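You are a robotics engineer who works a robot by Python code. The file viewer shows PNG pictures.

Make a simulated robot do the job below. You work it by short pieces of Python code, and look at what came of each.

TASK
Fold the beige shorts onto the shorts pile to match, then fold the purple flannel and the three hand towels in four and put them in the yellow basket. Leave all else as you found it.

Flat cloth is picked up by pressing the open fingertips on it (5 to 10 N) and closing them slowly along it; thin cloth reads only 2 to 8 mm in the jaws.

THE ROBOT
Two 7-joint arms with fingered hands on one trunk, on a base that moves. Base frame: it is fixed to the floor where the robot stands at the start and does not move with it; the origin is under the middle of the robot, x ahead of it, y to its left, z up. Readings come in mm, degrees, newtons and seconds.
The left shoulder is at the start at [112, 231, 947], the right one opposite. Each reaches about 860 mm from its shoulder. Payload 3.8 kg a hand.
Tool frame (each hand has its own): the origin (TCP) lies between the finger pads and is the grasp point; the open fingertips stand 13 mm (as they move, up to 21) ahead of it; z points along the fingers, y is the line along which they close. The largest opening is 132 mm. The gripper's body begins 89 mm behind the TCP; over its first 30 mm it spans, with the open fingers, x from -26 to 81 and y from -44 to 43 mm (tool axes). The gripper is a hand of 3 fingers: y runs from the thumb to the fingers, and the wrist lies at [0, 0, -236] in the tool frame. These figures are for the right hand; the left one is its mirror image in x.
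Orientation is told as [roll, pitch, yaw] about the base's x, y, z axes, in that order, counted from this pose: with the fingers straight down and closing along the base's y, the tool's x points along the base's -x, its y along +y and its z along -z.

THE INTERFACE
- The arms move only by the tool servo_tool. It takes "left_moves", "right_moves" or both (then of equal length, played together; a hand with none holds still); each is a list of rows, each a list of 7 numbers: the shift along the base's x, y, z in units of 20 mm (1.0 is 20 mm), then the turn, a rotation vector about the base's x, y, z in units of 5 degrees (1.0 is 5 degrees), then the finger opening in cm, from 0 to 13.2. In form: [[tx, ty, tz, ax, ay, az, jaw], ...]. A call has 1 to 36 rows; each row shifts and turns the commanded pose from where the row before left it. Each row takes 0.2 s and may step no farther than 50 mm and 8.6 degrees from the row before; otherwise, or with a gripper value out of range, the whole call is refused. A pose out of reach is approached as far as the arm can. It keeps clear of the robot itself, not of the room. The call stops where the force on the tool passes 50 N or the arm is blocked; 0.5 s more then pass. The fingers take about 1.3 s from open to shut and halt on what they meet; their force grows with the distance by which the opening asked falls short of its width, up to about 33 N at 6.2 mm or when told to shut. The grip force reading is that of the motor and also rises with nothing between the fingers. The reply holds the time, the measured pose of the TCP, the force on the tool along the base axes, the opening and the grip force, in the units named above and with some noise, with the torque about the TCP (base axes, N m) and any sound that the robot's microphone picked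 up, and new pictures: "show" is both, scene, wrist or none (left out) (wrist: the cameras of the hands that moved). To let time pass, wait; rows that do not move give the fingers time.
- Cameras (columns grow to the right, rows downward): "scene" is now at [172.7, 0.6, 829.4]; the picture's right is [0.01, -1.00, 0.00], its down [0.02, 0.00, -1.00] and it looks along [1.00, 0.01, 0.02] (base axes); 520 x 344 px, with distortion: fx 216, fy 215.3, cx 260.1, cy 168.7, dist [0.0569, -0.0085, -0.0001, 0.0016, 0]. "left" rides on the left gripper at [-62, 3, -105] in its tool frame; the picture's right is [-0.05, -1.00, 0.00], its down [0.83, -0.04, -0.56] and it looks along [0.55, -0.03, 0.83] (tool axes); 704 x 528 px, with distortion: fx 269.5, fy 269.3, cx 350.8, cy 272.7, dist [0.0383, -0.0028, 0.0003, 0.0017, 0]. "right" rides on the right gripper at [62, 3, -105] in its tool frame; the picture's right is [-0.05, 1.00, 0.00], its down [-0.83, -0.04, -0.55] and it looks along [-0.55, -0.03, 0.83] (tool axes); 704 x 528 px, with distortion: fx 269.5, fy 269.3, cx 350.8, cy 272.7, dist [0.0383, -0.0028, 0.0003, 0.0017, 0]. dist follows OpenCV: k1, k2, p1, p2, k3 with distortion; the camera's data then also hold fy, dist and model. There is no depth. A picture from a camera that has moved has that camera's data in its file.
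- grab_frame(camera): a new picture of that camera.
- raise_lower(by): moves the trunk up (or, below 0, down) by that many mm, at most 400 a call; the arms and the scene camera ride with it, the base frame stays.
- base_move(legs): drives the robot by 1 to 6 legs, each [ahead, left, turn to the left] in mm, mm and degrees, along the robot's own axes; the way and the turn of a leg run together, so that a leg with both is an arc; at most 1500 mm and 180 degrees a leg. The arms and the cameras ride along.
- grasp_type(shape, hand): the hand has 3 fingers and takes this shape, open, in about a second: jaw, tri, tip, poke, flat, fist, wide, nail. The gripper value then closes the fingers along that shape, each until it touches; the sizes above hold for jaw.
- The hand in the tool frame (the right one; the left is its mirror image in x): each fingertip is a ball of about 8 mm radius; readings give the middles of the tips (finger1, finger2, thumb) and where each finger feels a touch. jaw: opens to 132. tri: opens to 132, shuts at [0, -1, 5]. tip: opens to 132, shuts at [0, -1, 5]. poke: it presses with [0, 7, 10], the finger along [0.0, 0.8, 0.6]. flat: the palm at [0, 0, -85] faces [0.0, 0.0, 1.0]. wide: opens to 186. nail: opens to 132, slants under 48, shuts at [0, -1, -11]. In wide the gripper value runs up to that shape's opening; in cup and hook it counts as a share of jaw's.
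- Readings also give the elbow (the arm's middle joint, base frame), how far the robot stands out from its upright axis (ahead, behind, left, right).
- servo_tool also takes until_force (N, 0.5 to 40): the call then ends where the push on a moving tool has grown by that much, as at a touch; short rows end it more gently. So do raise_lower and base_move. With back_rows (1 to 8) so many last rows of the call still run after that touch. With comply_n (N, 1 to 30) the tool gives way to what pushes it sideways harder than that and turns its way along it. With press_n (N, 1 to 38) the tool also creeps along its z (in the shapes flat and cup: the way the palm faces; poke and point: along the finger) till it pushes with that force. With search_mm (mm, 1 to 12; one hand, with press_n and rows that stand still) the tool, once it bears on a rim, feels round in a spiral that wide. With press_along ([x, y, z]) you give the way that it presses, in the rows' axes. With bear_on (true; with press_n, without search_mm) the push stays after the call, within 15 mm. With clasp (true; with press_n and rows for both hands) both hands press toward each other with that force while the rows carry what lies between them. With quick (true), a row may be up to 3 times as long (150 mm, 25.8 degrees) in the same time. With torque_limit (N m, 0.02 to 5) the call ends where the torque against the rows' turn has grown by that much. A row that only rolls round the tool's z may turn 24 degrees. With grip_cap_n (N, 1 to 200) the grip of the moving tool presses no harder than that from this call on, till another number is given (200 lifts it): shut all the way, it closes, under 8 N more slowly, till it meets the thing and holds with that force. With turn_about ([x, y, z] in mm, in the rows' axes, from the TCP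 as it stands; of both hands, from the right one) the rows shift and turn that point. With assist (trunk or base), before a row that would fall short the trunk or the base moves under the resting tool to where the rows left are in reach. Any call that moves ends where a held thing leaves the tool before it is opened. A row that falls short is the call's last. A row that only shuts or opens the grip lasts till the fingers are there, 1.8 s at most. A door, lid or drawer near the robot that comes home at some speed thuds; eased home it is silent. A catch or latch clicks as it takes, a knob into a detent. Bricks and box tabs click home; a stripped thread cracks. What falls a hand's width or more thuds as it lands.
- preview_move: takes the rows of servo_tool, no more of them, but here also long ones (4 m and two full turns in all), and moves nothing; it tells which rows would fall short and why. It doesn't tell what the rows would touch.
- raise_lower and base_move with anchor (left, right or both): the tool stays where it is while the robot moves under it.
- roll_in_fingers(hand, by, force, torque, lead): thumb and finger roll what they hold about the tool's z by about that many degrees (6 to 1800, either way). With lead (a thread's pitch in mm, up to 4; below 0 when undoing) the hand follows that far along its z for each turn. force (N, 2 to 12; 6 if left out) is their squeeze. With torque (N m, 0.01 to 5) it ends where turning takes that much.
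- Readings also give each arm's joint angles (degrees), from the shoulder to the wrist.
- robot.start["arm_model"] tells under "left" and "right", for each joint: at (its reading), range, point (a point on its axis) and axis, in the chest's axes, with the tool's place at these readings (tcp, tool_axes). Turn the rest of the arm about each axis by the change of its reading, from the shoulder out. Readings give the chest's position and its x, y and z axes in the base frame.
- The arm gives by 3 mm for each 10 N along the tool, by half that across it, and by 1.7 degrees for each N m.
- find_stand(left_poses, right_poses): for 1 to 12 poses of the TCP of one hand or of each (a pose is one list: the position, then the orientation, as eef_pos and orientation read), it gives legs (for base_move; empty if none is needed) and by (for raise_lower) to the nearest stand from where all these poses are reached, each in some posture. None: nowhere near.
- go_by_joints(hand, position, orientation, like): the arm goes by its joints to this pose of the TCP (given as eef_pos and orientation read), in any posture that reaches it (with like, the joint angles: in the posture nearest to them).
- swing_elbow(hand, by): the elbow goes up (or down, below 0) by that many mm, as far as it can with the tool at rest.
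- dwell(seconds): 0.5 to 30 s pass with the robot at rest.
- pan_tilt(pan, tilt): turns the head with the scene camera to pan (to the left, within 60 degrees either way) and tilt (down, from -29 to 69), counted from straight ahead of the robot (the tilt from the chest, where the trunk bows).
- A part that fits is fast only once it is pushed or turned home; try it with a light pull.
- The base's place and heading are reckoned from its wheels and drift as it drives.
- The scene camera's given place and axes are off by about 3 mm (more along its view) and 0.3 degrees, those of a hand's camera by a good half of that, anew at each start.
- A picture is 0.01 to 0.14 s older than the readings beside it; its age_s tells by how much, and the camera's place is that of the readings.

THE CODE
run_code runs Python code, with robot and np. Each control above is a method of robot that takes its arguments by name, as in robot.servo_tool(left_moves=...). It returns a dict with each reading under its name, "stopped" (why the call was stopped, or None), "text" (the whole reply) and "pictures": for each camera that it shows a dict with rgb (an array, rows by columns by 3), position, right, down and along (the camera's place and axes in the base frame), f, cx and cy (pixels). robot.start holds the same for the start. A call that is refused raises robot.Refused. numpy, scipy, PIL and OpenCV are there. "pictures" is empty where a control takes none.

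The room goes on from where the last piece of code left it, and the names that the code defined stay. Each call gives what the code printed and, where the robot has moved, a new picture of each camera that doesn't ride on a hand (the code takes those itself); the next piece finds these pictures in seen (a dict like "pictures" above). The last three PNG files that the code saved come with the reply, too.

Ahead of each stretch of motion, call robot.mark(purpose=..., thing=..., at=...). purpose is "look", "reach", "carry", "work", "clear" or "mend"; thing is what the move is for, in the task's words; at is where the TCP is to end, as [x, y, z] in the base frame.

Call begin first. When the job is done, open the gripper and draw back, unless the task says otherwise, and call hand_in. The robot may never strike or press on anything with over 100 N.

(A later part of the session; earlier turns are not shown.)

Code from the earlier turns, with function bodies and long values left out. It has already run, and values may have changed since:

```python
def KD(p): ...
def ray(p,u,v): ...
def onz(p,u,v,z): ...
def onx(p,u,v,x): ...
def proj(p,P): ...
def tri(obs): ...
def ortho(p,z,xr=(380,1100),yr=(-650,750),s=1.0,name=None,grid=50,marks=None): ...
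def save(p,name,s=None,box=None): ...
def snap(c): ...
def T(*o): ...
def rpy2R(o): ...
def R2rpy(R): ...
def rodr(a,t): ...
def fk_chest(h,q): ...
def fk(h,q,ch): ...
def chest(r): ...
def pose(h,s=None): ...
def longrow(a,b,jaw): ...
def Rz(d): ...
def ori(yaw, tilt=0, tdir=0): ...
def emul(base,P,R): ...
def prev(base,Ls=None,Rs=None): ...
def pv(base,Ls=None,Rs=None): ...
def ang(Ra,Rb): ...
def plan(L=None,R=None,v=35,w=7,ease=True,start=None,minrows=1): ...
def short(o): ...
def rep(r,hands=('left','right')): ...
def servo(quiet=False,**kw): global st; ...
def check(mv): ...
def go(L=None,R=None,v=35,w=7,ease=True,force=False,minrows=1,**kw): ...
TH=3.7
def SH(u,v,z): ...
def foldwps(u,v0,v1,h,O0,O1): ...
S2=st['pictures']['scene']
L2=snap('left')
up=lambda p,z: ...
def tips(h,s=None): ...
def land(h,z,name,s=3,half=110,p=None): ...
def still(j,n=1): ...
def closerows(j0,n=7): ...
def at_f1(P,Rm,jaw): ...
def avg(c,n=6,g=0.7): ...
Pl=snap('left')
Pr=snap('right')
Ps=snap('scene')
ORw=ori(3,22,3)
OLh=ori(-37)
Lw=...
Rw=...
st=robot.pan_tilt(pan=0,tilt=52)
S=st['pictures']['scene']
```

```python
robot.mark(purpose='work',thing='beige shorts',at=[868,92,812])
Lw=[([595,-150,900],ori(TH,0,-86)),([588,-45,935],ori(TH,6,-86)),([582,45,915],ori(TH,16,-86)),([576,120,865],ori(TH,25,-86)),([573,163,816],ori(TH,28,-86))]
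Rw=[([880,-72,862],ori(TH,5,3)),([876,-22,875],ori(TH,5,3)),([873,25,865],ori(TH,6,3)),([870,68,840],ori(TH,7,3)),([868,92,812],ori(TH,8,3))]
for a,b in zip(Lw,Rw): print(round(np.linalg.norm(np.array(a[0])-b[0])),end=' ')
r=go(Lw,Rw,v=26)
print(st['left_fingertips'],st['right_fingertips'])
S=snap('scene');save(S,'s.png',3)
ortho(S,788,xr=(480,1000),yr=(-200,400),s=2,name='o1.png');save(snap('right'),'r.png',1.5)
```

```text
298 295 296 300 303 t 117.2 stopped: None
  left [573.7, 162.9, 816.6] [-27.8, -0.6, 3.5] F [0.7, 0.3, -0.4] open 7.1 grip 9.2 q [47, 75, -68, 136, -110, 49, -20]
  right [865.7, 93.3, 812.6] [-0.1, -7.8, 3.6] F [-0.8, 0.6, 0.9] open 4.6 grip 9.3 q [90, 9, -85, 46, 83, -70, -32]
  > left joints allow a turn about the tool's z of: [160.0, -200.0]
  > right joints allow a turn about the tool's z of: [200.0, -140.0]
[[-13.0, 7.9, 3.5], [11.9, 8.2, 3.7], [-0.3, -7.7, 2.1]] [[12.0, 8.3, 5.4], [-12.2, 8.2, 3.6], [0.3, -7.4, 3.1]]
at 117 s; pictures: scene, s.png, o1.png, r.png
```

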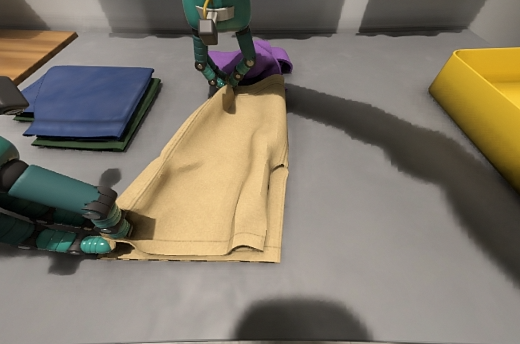

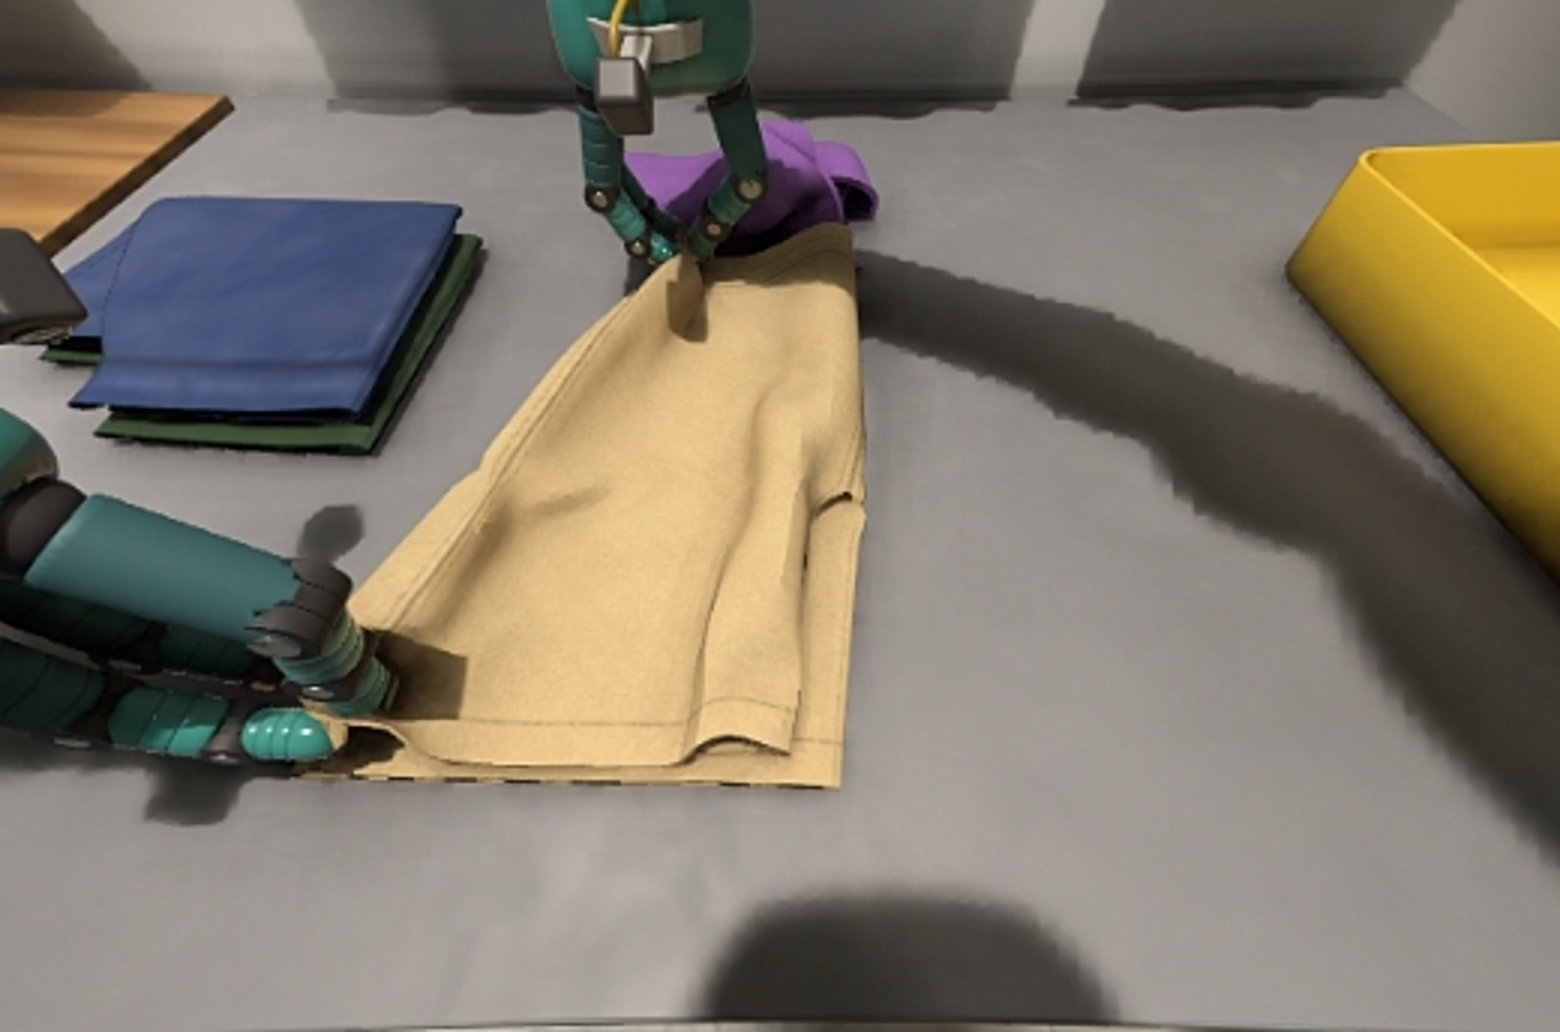

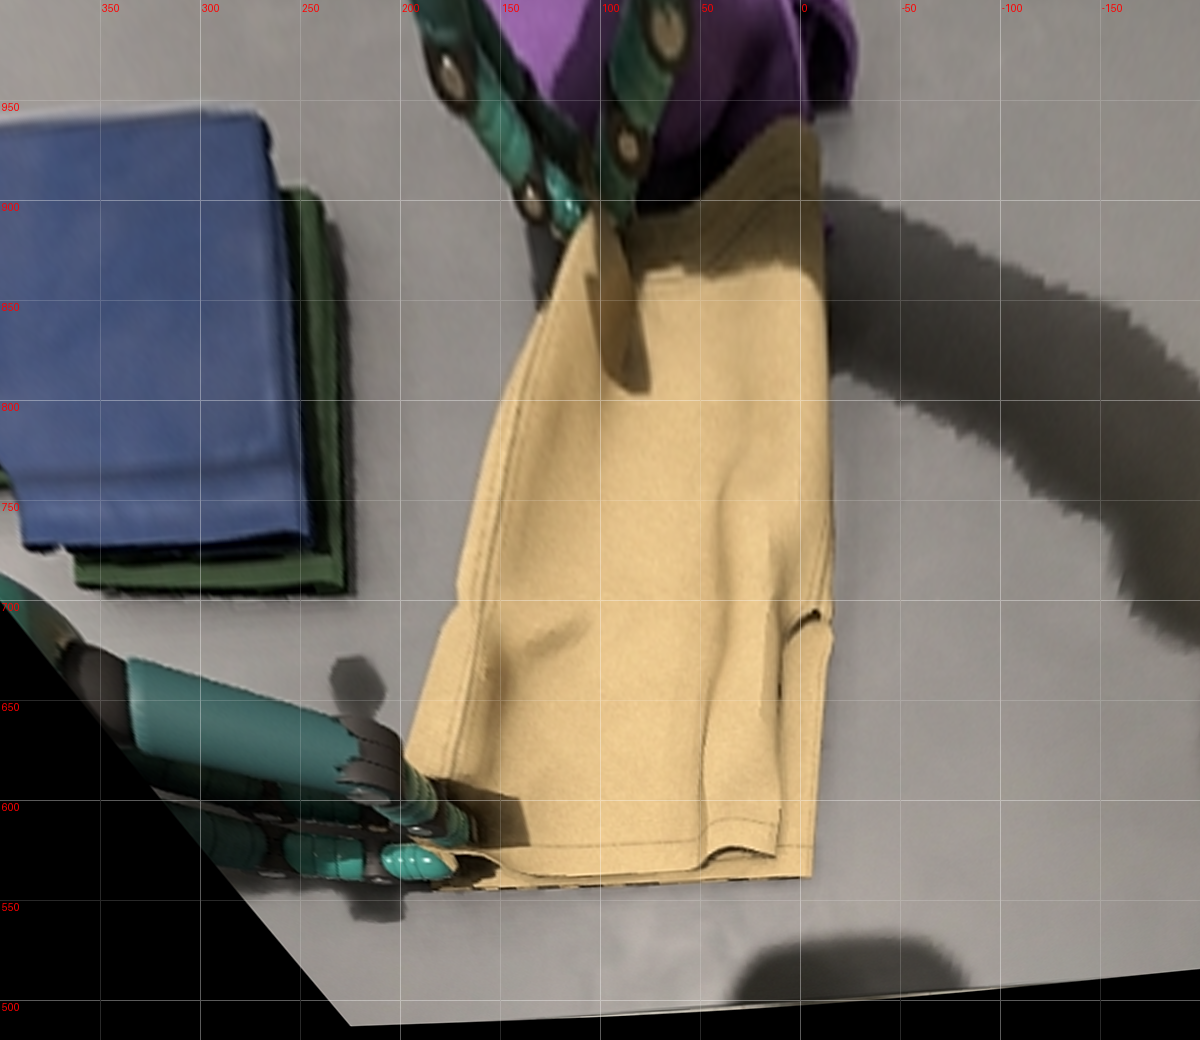

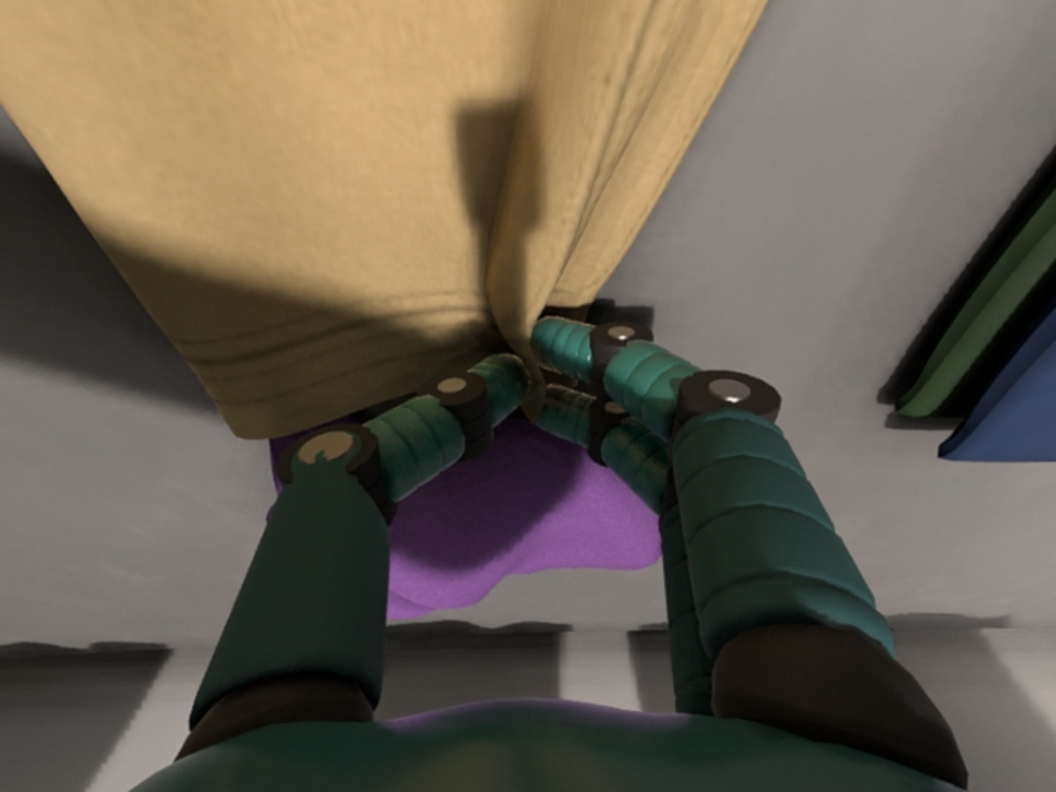

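```python
robot.mark(purpose='clear',thing='beige shorts',at=[850,115,880])
r=go([([573,160,814],None,1.6),([573,160,814],None,3.2),([573,160,814],None,3.2)],[([866,93,810],None,1.6),([866,93,809],None,3.2),([866,93,809],None,3.2)],v=10,minrows=4,ease=False)
r=go([([573,178,822],ori(TH,22,-86),3.2),([590,195,880],ori(TH,10,-86),4)],[([864,120,811],ori(TH,10,3),3.2),([850,115,880],ori(TH,10,3),4)],v=16)
S=snap('scene');save(S,'s.png',3)
ortho(S,788,xr=(480,1000),yr=(-200,400),s=2,name='o1.png');save(snap('right'),'r.png',1.5)
```

```text
t 118.8 stopped: None
  left [571.5, 160.1, 815.1] [-27.8, -0.6, 3.5] F [0.1, -0.1, -0.1] open 30.1 grip 0.0 q [47, 74, -68, 136, -112, 49, -20]
  right [866.6, 93.0, 809.6] [0.0, -7.8, 3.5] F [0.2, 0.9, -0.7] open 30.8 grip 0.0 q [90, 8, -85, 46, 82, -70, -32]
  > left joints allow a turn about the tool's z of: [160.0, -220.0]
  > right joints allow a turn about the tool's z of: [200.0, -140.0]
t 121.0 stopped: None
  left [590.4, 196.2, 879.8] [-10.5, 0.0, 4.2] F [-0.5, -0.6, -0.3] open 37.1 grip 0.1 q [62, 74, -65, 140, -102, 73, -10]
  right [849.8, 115.6, 879.2] [0.1, -10.0, 4.0] F [-0.1, -0.9, 0.5] open 37.8 grip 0.0 q [97, 12, -84, 58, 84, -75, -24]
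  > left joints allow a turn about the tool's z of: [160.0, -180.0]
  > right joints allow a turn about the tool's z of: [200.0, -140.0]
at 121 s; pictures: scene, s.png, o1.png, r.png
```

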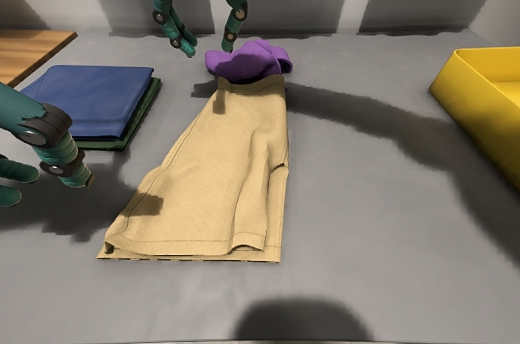

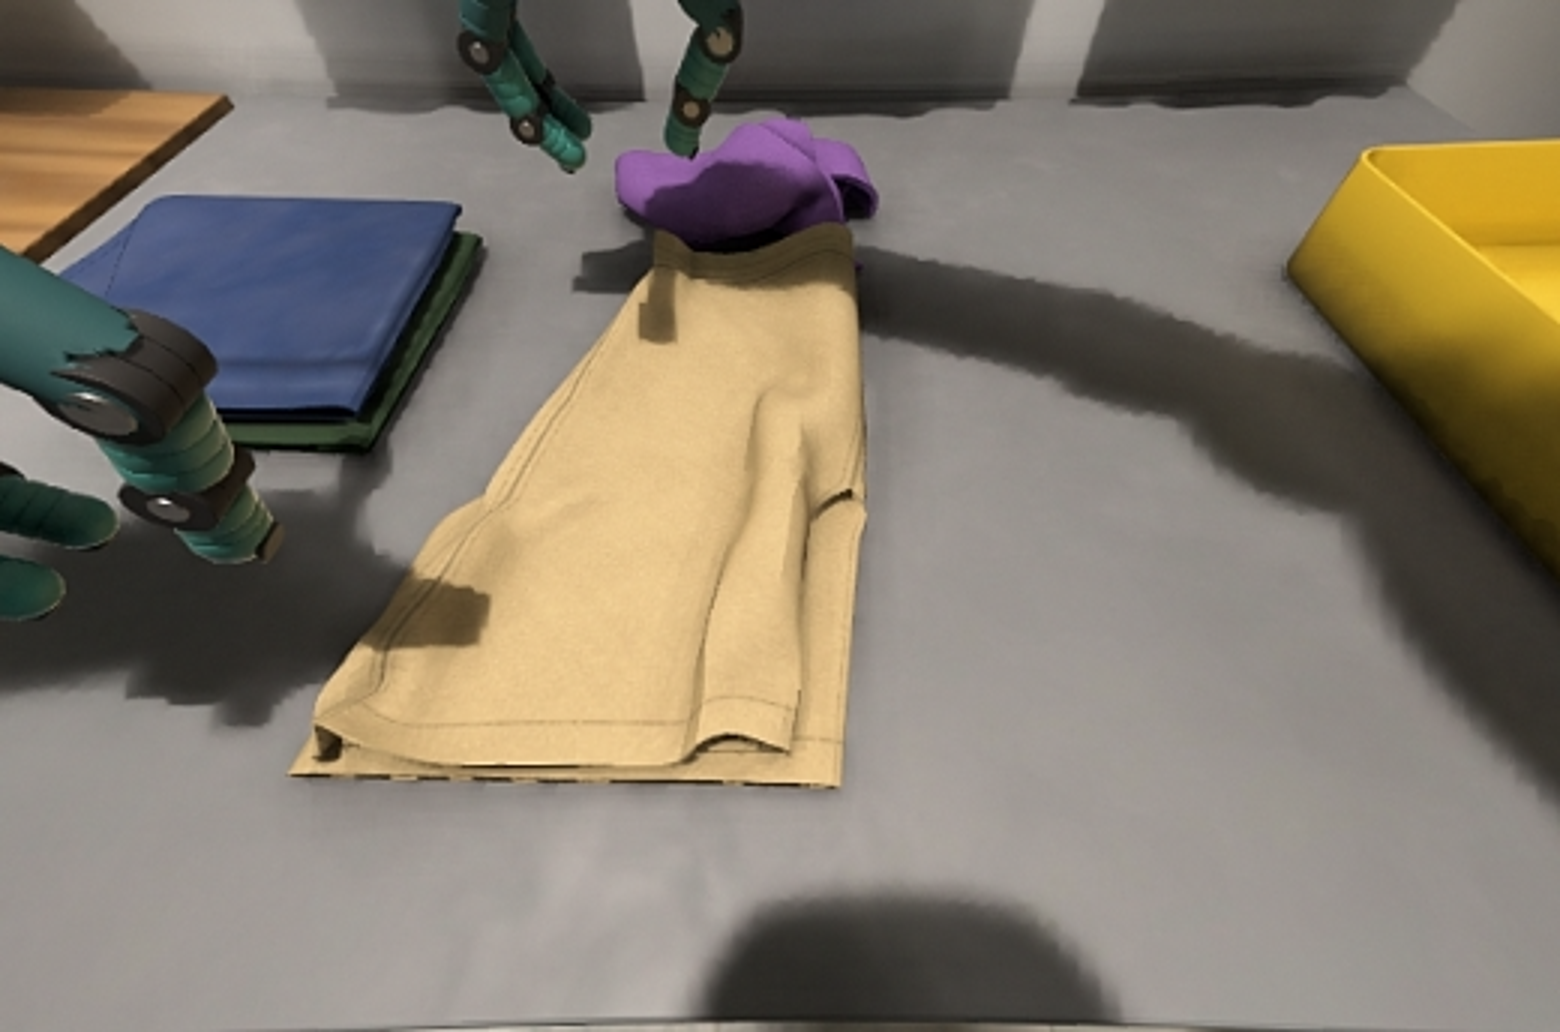

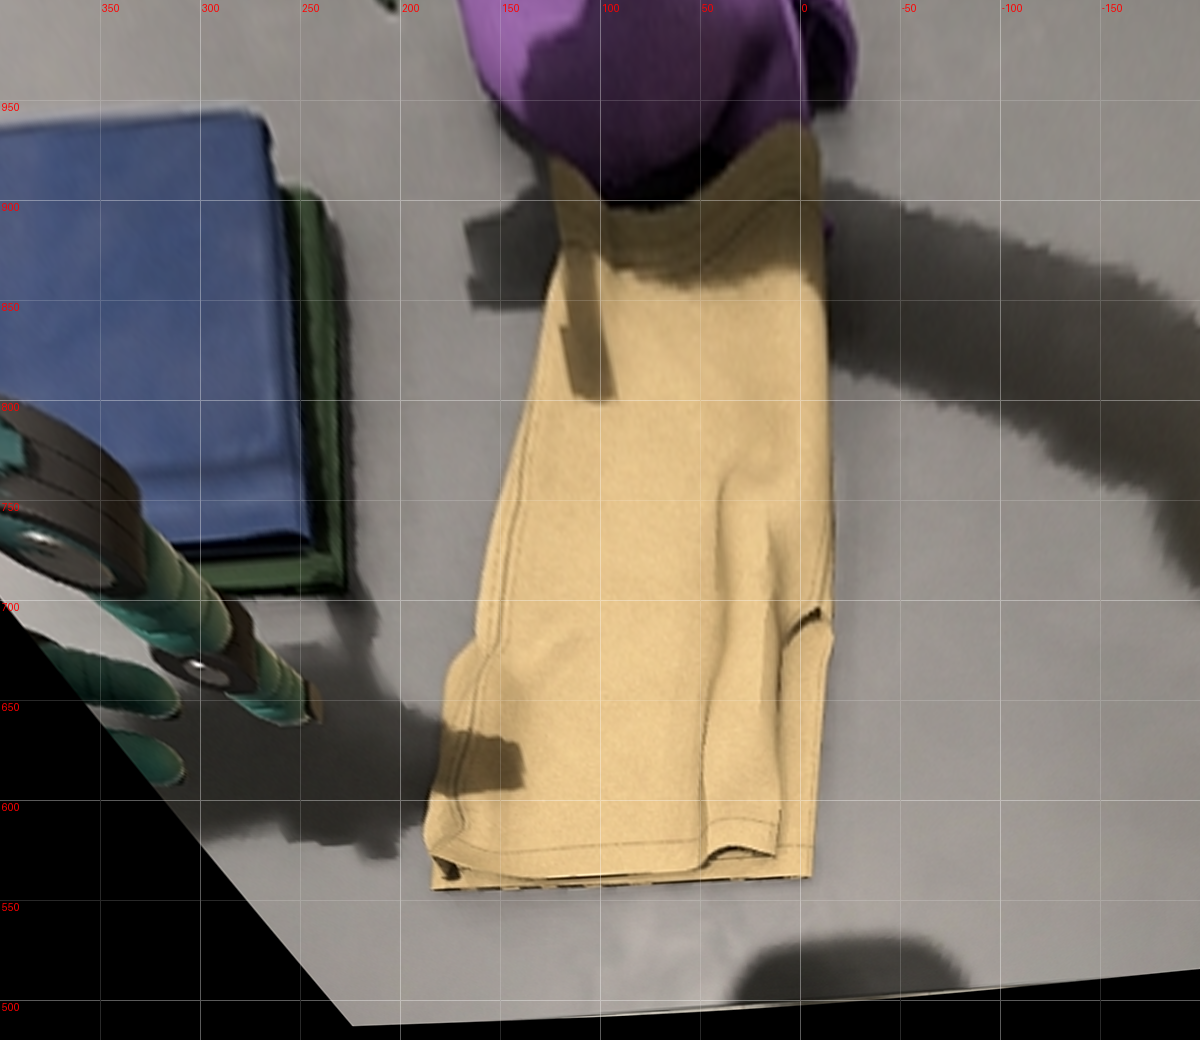

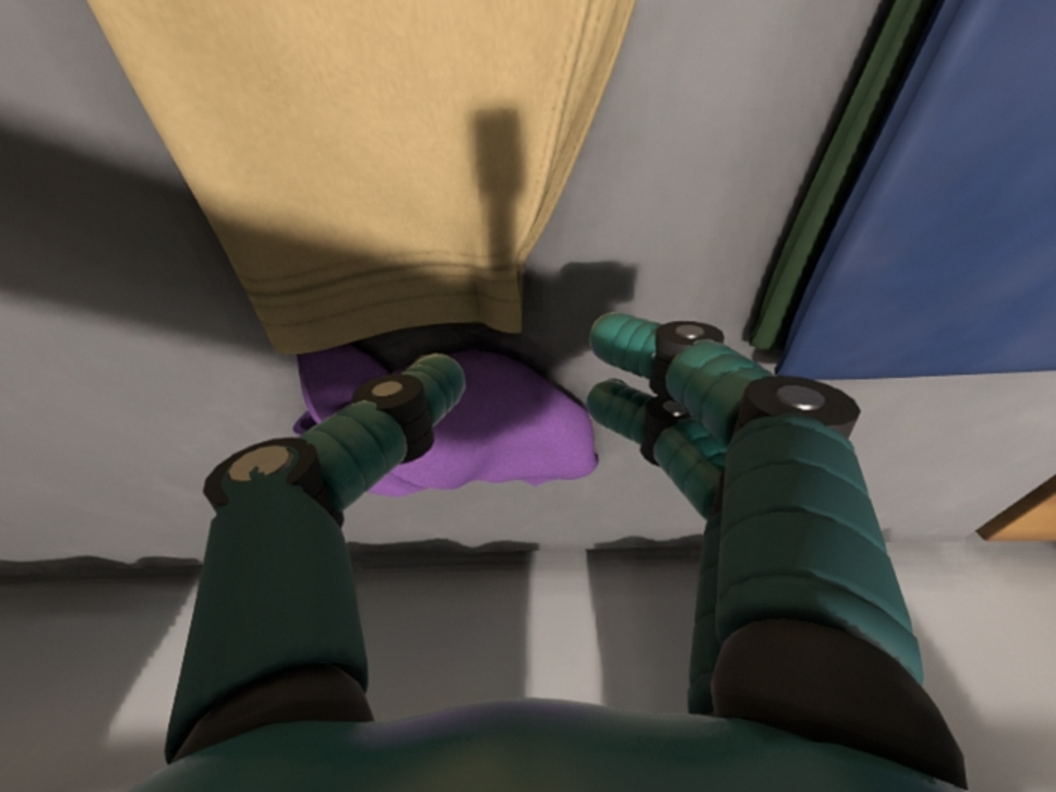

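```python
ortho(L2,808,xr=(660,960),yr=(190,490),s=3,name='o1.png',grid=20)
ortho(S2,808,xr=(660,960),yr=(190,490),s=3,name='o2.png',grid=20)
robot.mark(purpose='reach',thing='beige shorts',at=[845,72,850])
OW=ori(TH-90)
Lw=[([700,190,900],ori(-30),5),([800,110,885],ori(-70),5.5),([845,72,850],OW,5.5)]
Rw=[([810,-20,930],ori(TH,5,3),4),([760,-160,960],ori(TH),4),([730,-215,960],ori(TH),4)]
r=go(Lw,Rw,v=35)
Pl=land('left',790,'l.png',s=3.5,half=130)
```

```text
t 124.6 stopped: None
  left [843.7, 72.0, 847.3] [0.3, 0.2, -86.7] F [-0.4, -0.5, 0.3] open 52.9 grip 0.1 q [86, 27, -75, 67, -98, 82, -123]
  right [731.2, -215.7, 959.7] [-0.1, -0.2, 3.7] F [0.3, 0.4, -0.2] open 37.8 grip 0.0 q [90, 76, -79, 118, 96, -80, -28]
  > left joints allow a turn about the tool's z of: [50.0, -300.0]
  > right joints allow a turn about the tool's z of: [200.0, -140.0]
at 125 s; pictures: scene, o1.png, o2.png, l.png
```

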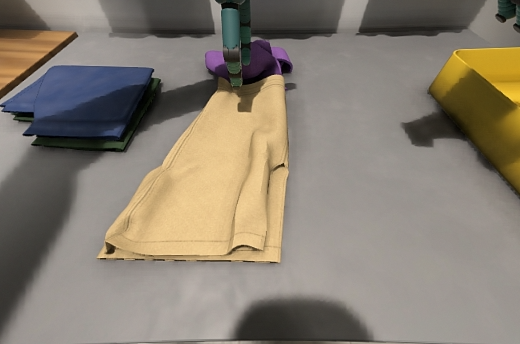

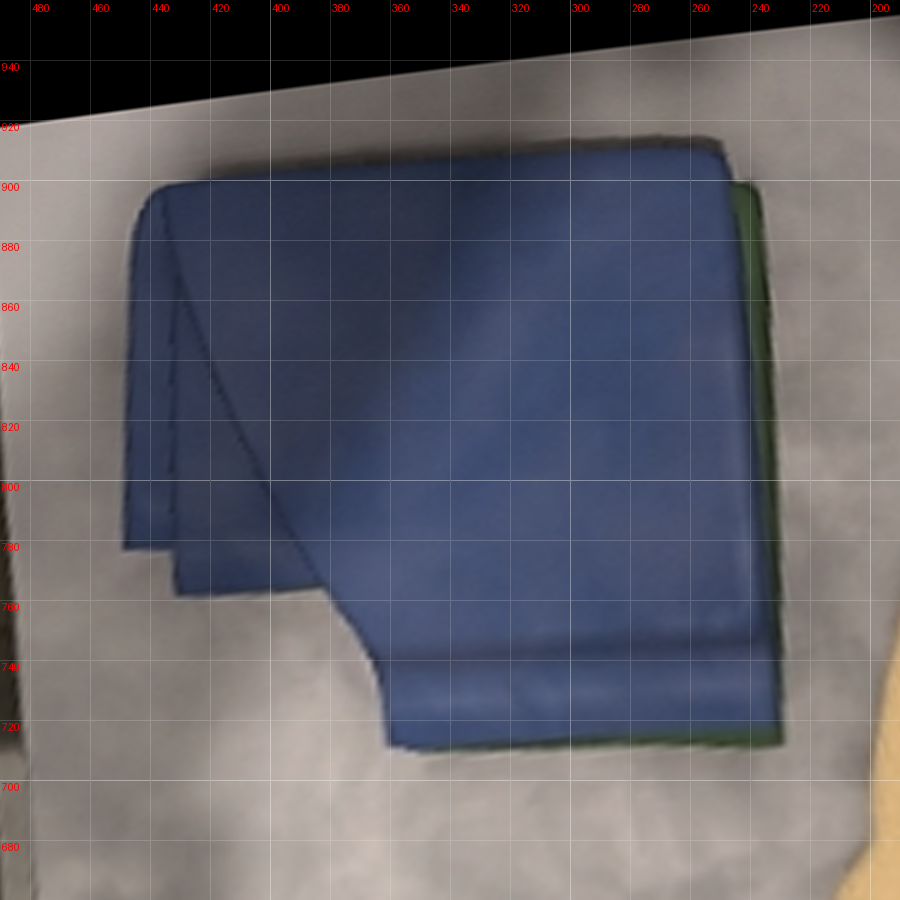

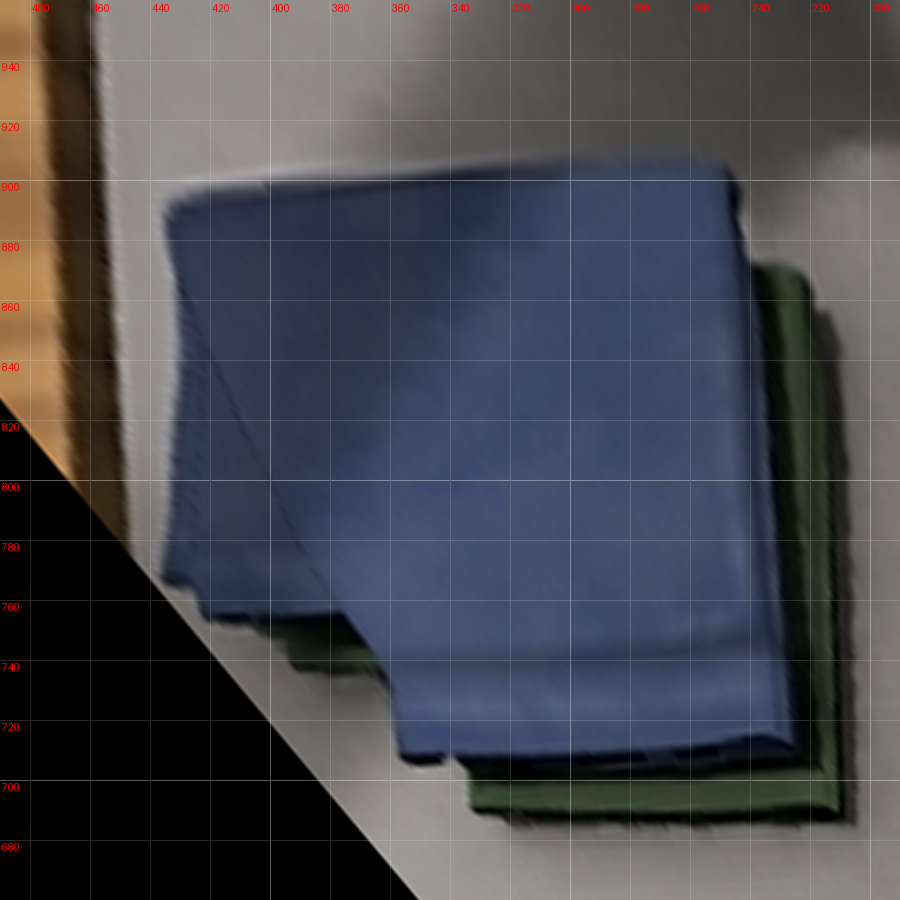

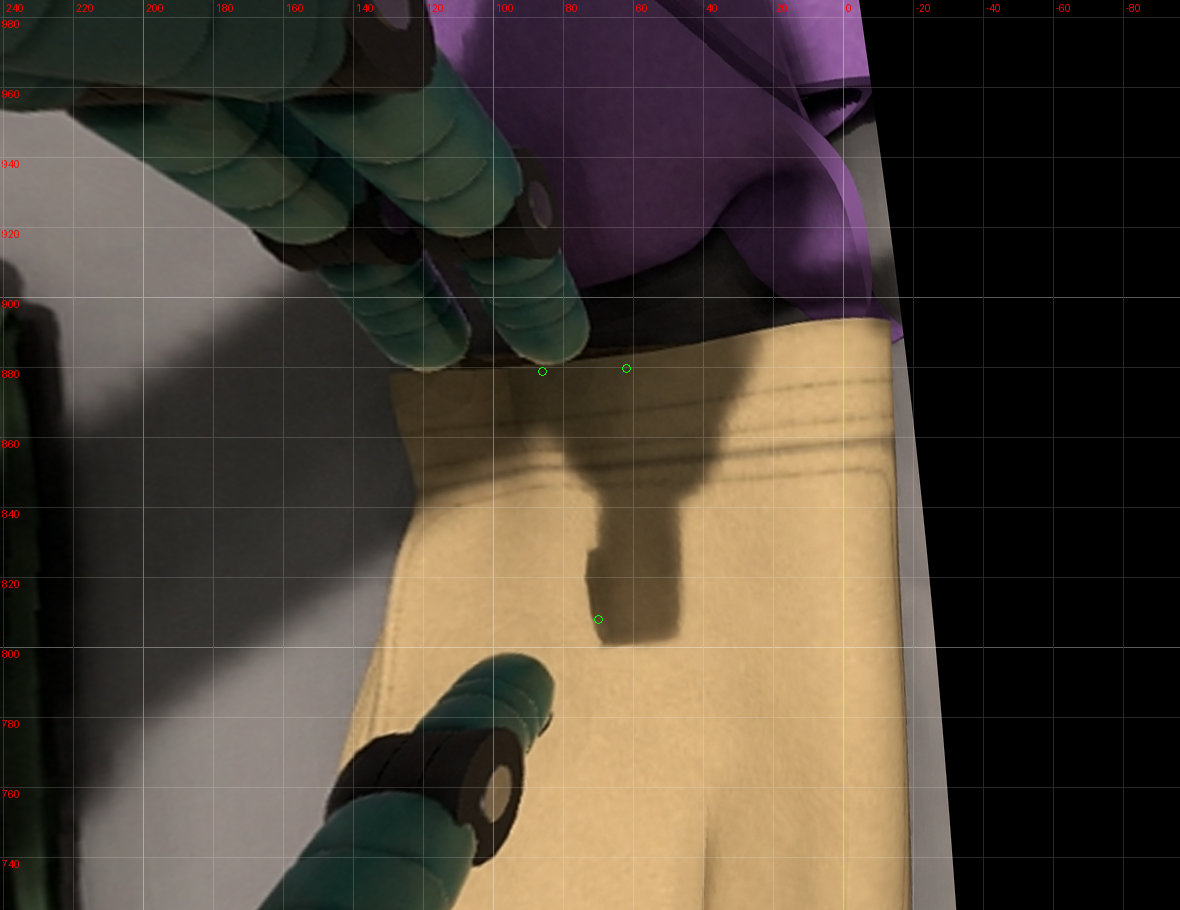

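```python
r=go([([839,72,805],OW,5.5)],v=16)
r=servo(left_moves=still(5.5,5),press_n=7)
r=servo(left_moves=closerows(5.5,8),press_n=7,grip_cap_n=13)
print(st['left_fingertips'])
save(avg('left'),'l.png',box=(150,100,550,400));save(avg('scene'),'s.png',box=(170,30,330,150))
```

```text
t 125.9 stopped: None
  left [840.3, 70.9, 807.2] [0.3, -0.2, -86.2] F [0.1, 0.5, -0.3] open 52.9 grip 0.1 q [82, 25, -77, 65, -100, 78, -123]
  > left joints allow a turn about the tool's z of: [40.0, -300.0]
t 127.4 stopped: None
  left [840.2, 72.0, 797.8] [0.7, -0.1, -86.2] F [0.3, 0.4, 6.0] open 53.9 grip 0.1 q [82, 25, -77, 64, -101, 77, -124]
  > left joints allow a turn about the tool's z of: [40.0, -320.0]
t 131.6 stopped: None
  left [840.9, 70.6, 797.2] [0.6, -0.2, -86.2] F [1.2, 1.5, 5.8] open 9.1 grip 13.6 q [82, 25, -77, 64, -101, 77, -124]
  > left joints allow a turn about the tool's z of: [40.0, -320.0]
[[-12.4, 8.3, 3.7], [12.3, 8.9, 2.7], [-0.2, -7.3, 1.3]]
at 132 s; pictures: scene, l.png, s.png
```

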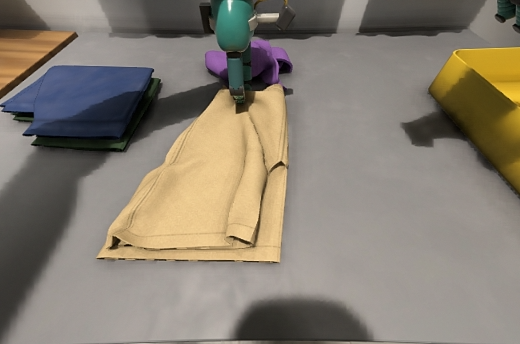

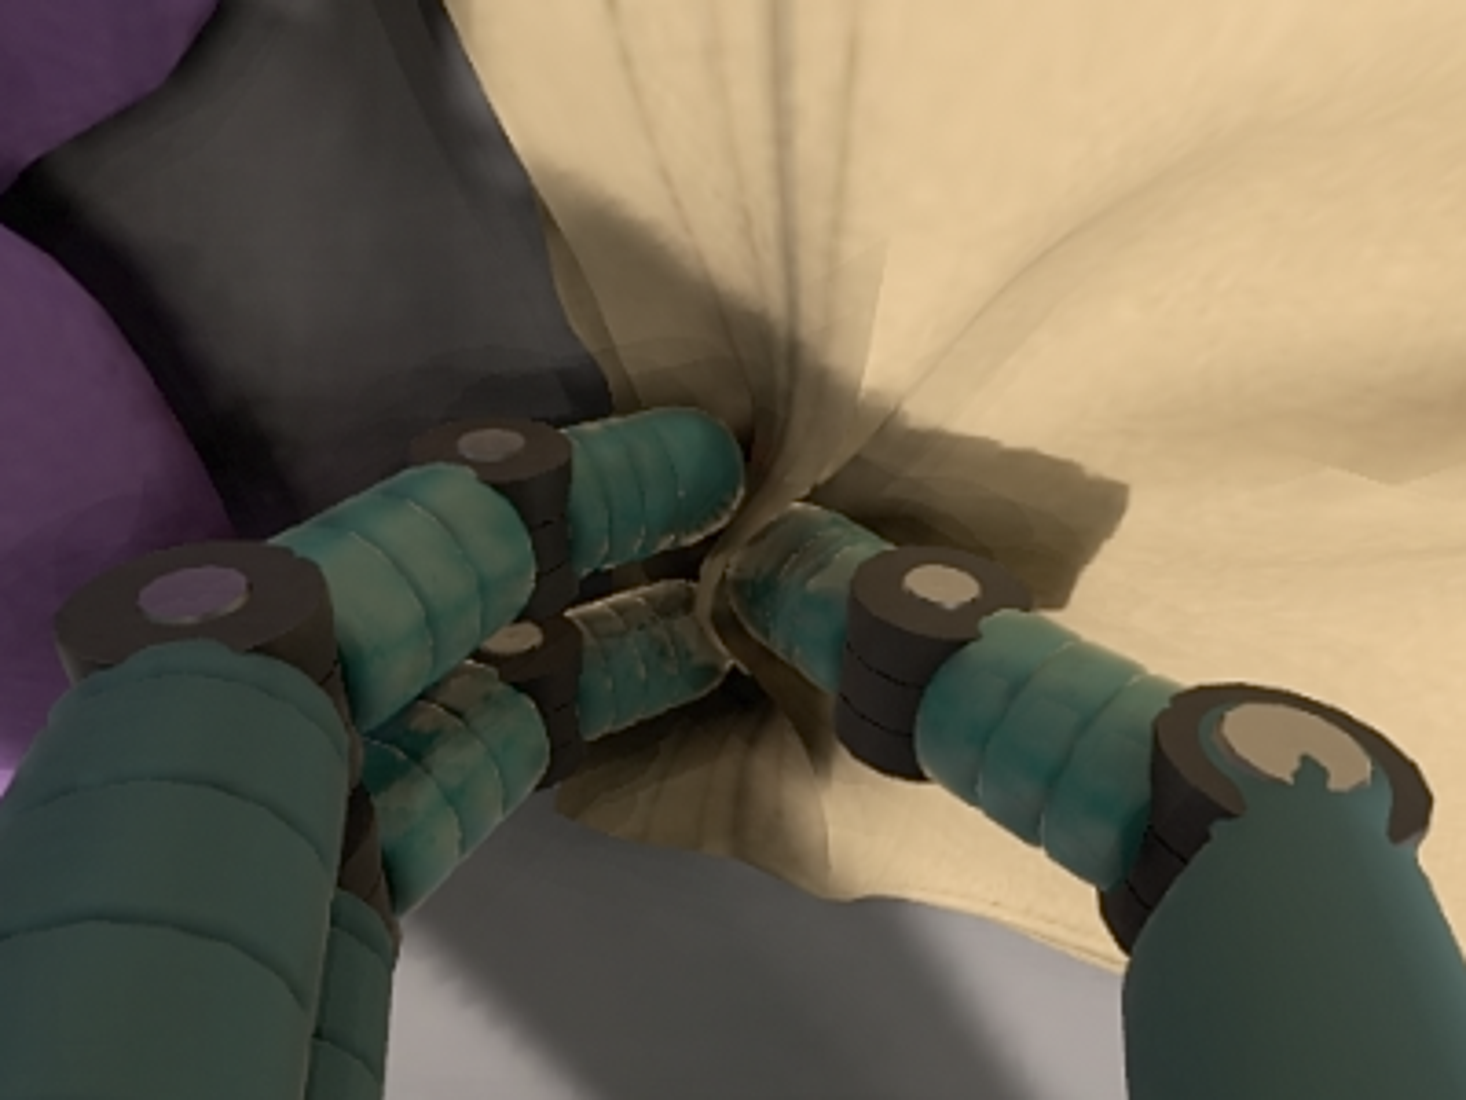

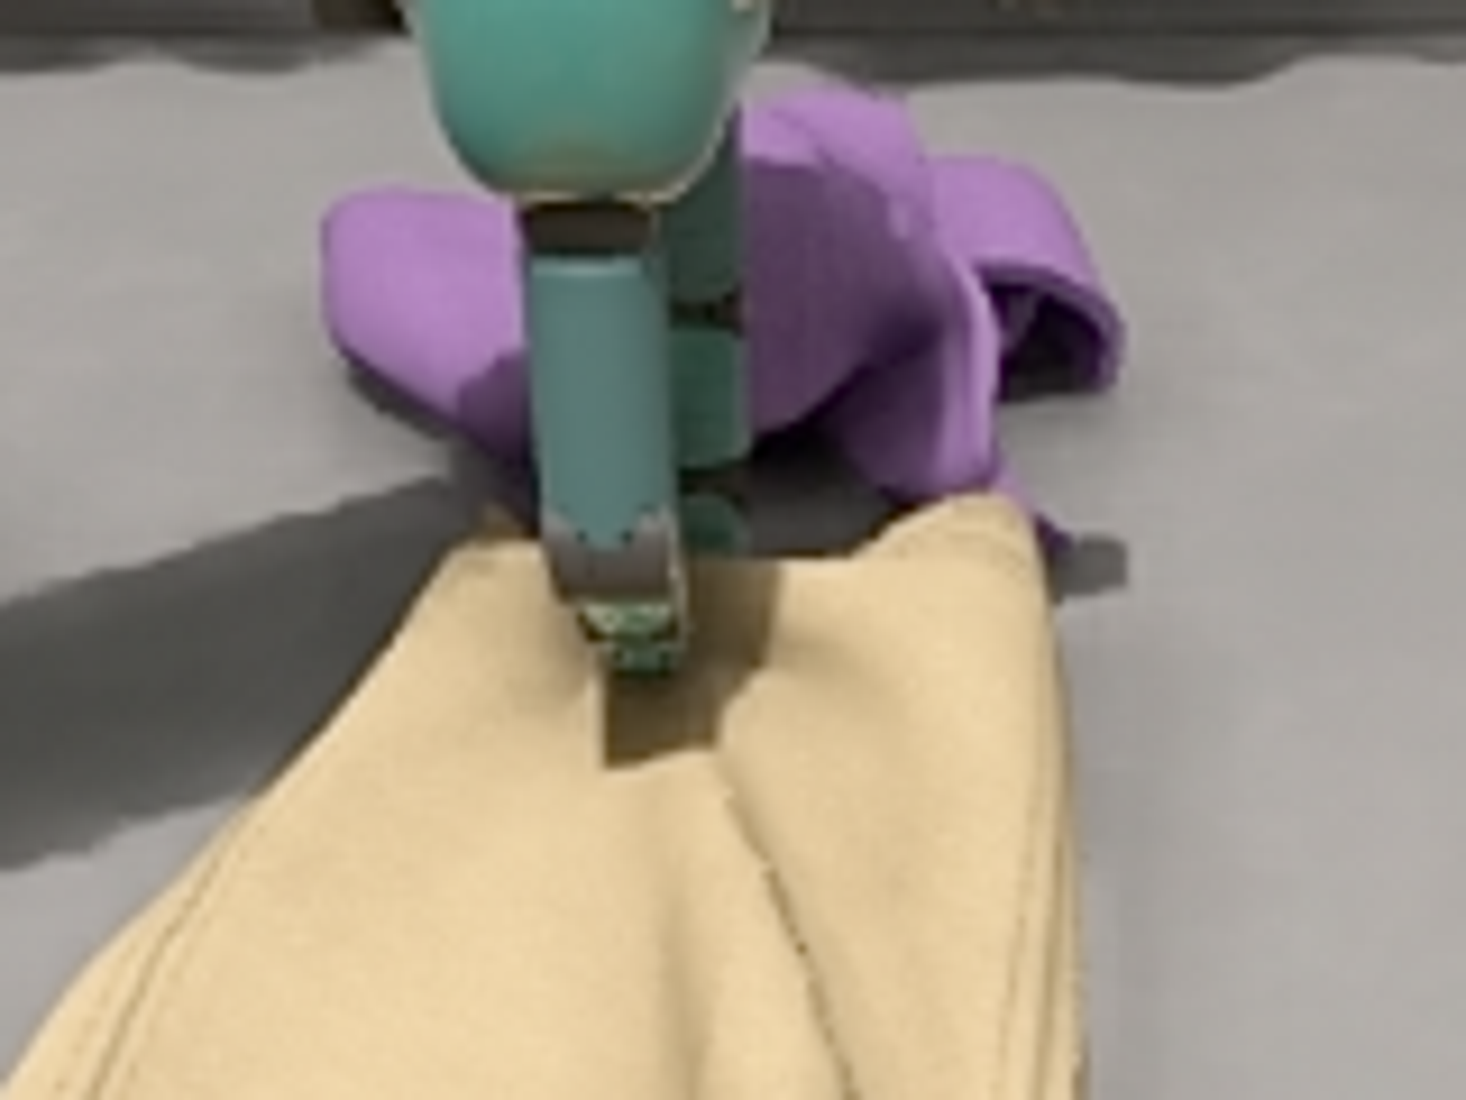

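```python
robot.mark(purpose='work',thing='beige shorts',at=[825,72,860])
r=go([([825,71,860],OW,0)],v=14)
print(st['left_fingertips'])
save(avg('left'),'l.png',2);save(avg('scene'),'s.png',box=(130,20,370,200));save(avg('right'),'r.png',2)
```

```text
t 133.3 stopped: None
  left [823.6, 72.3, 855.7] [-0.6, 0.2, -86.2] F [-0.3, 0.2, -1.0] open 5.8 grip 13.3 q [86, 30, -75, 73, -97, 83, -119]
  > left joints allow a turn about the tool's z of: [50.0, -310.0]
[[-11.7, 7.3, 4.0], [12.3, 8.3, 3.9], [0.2, -6.1, 1.0]]
at 133 s; pictures: scene, l.png, s.png, r.png
```

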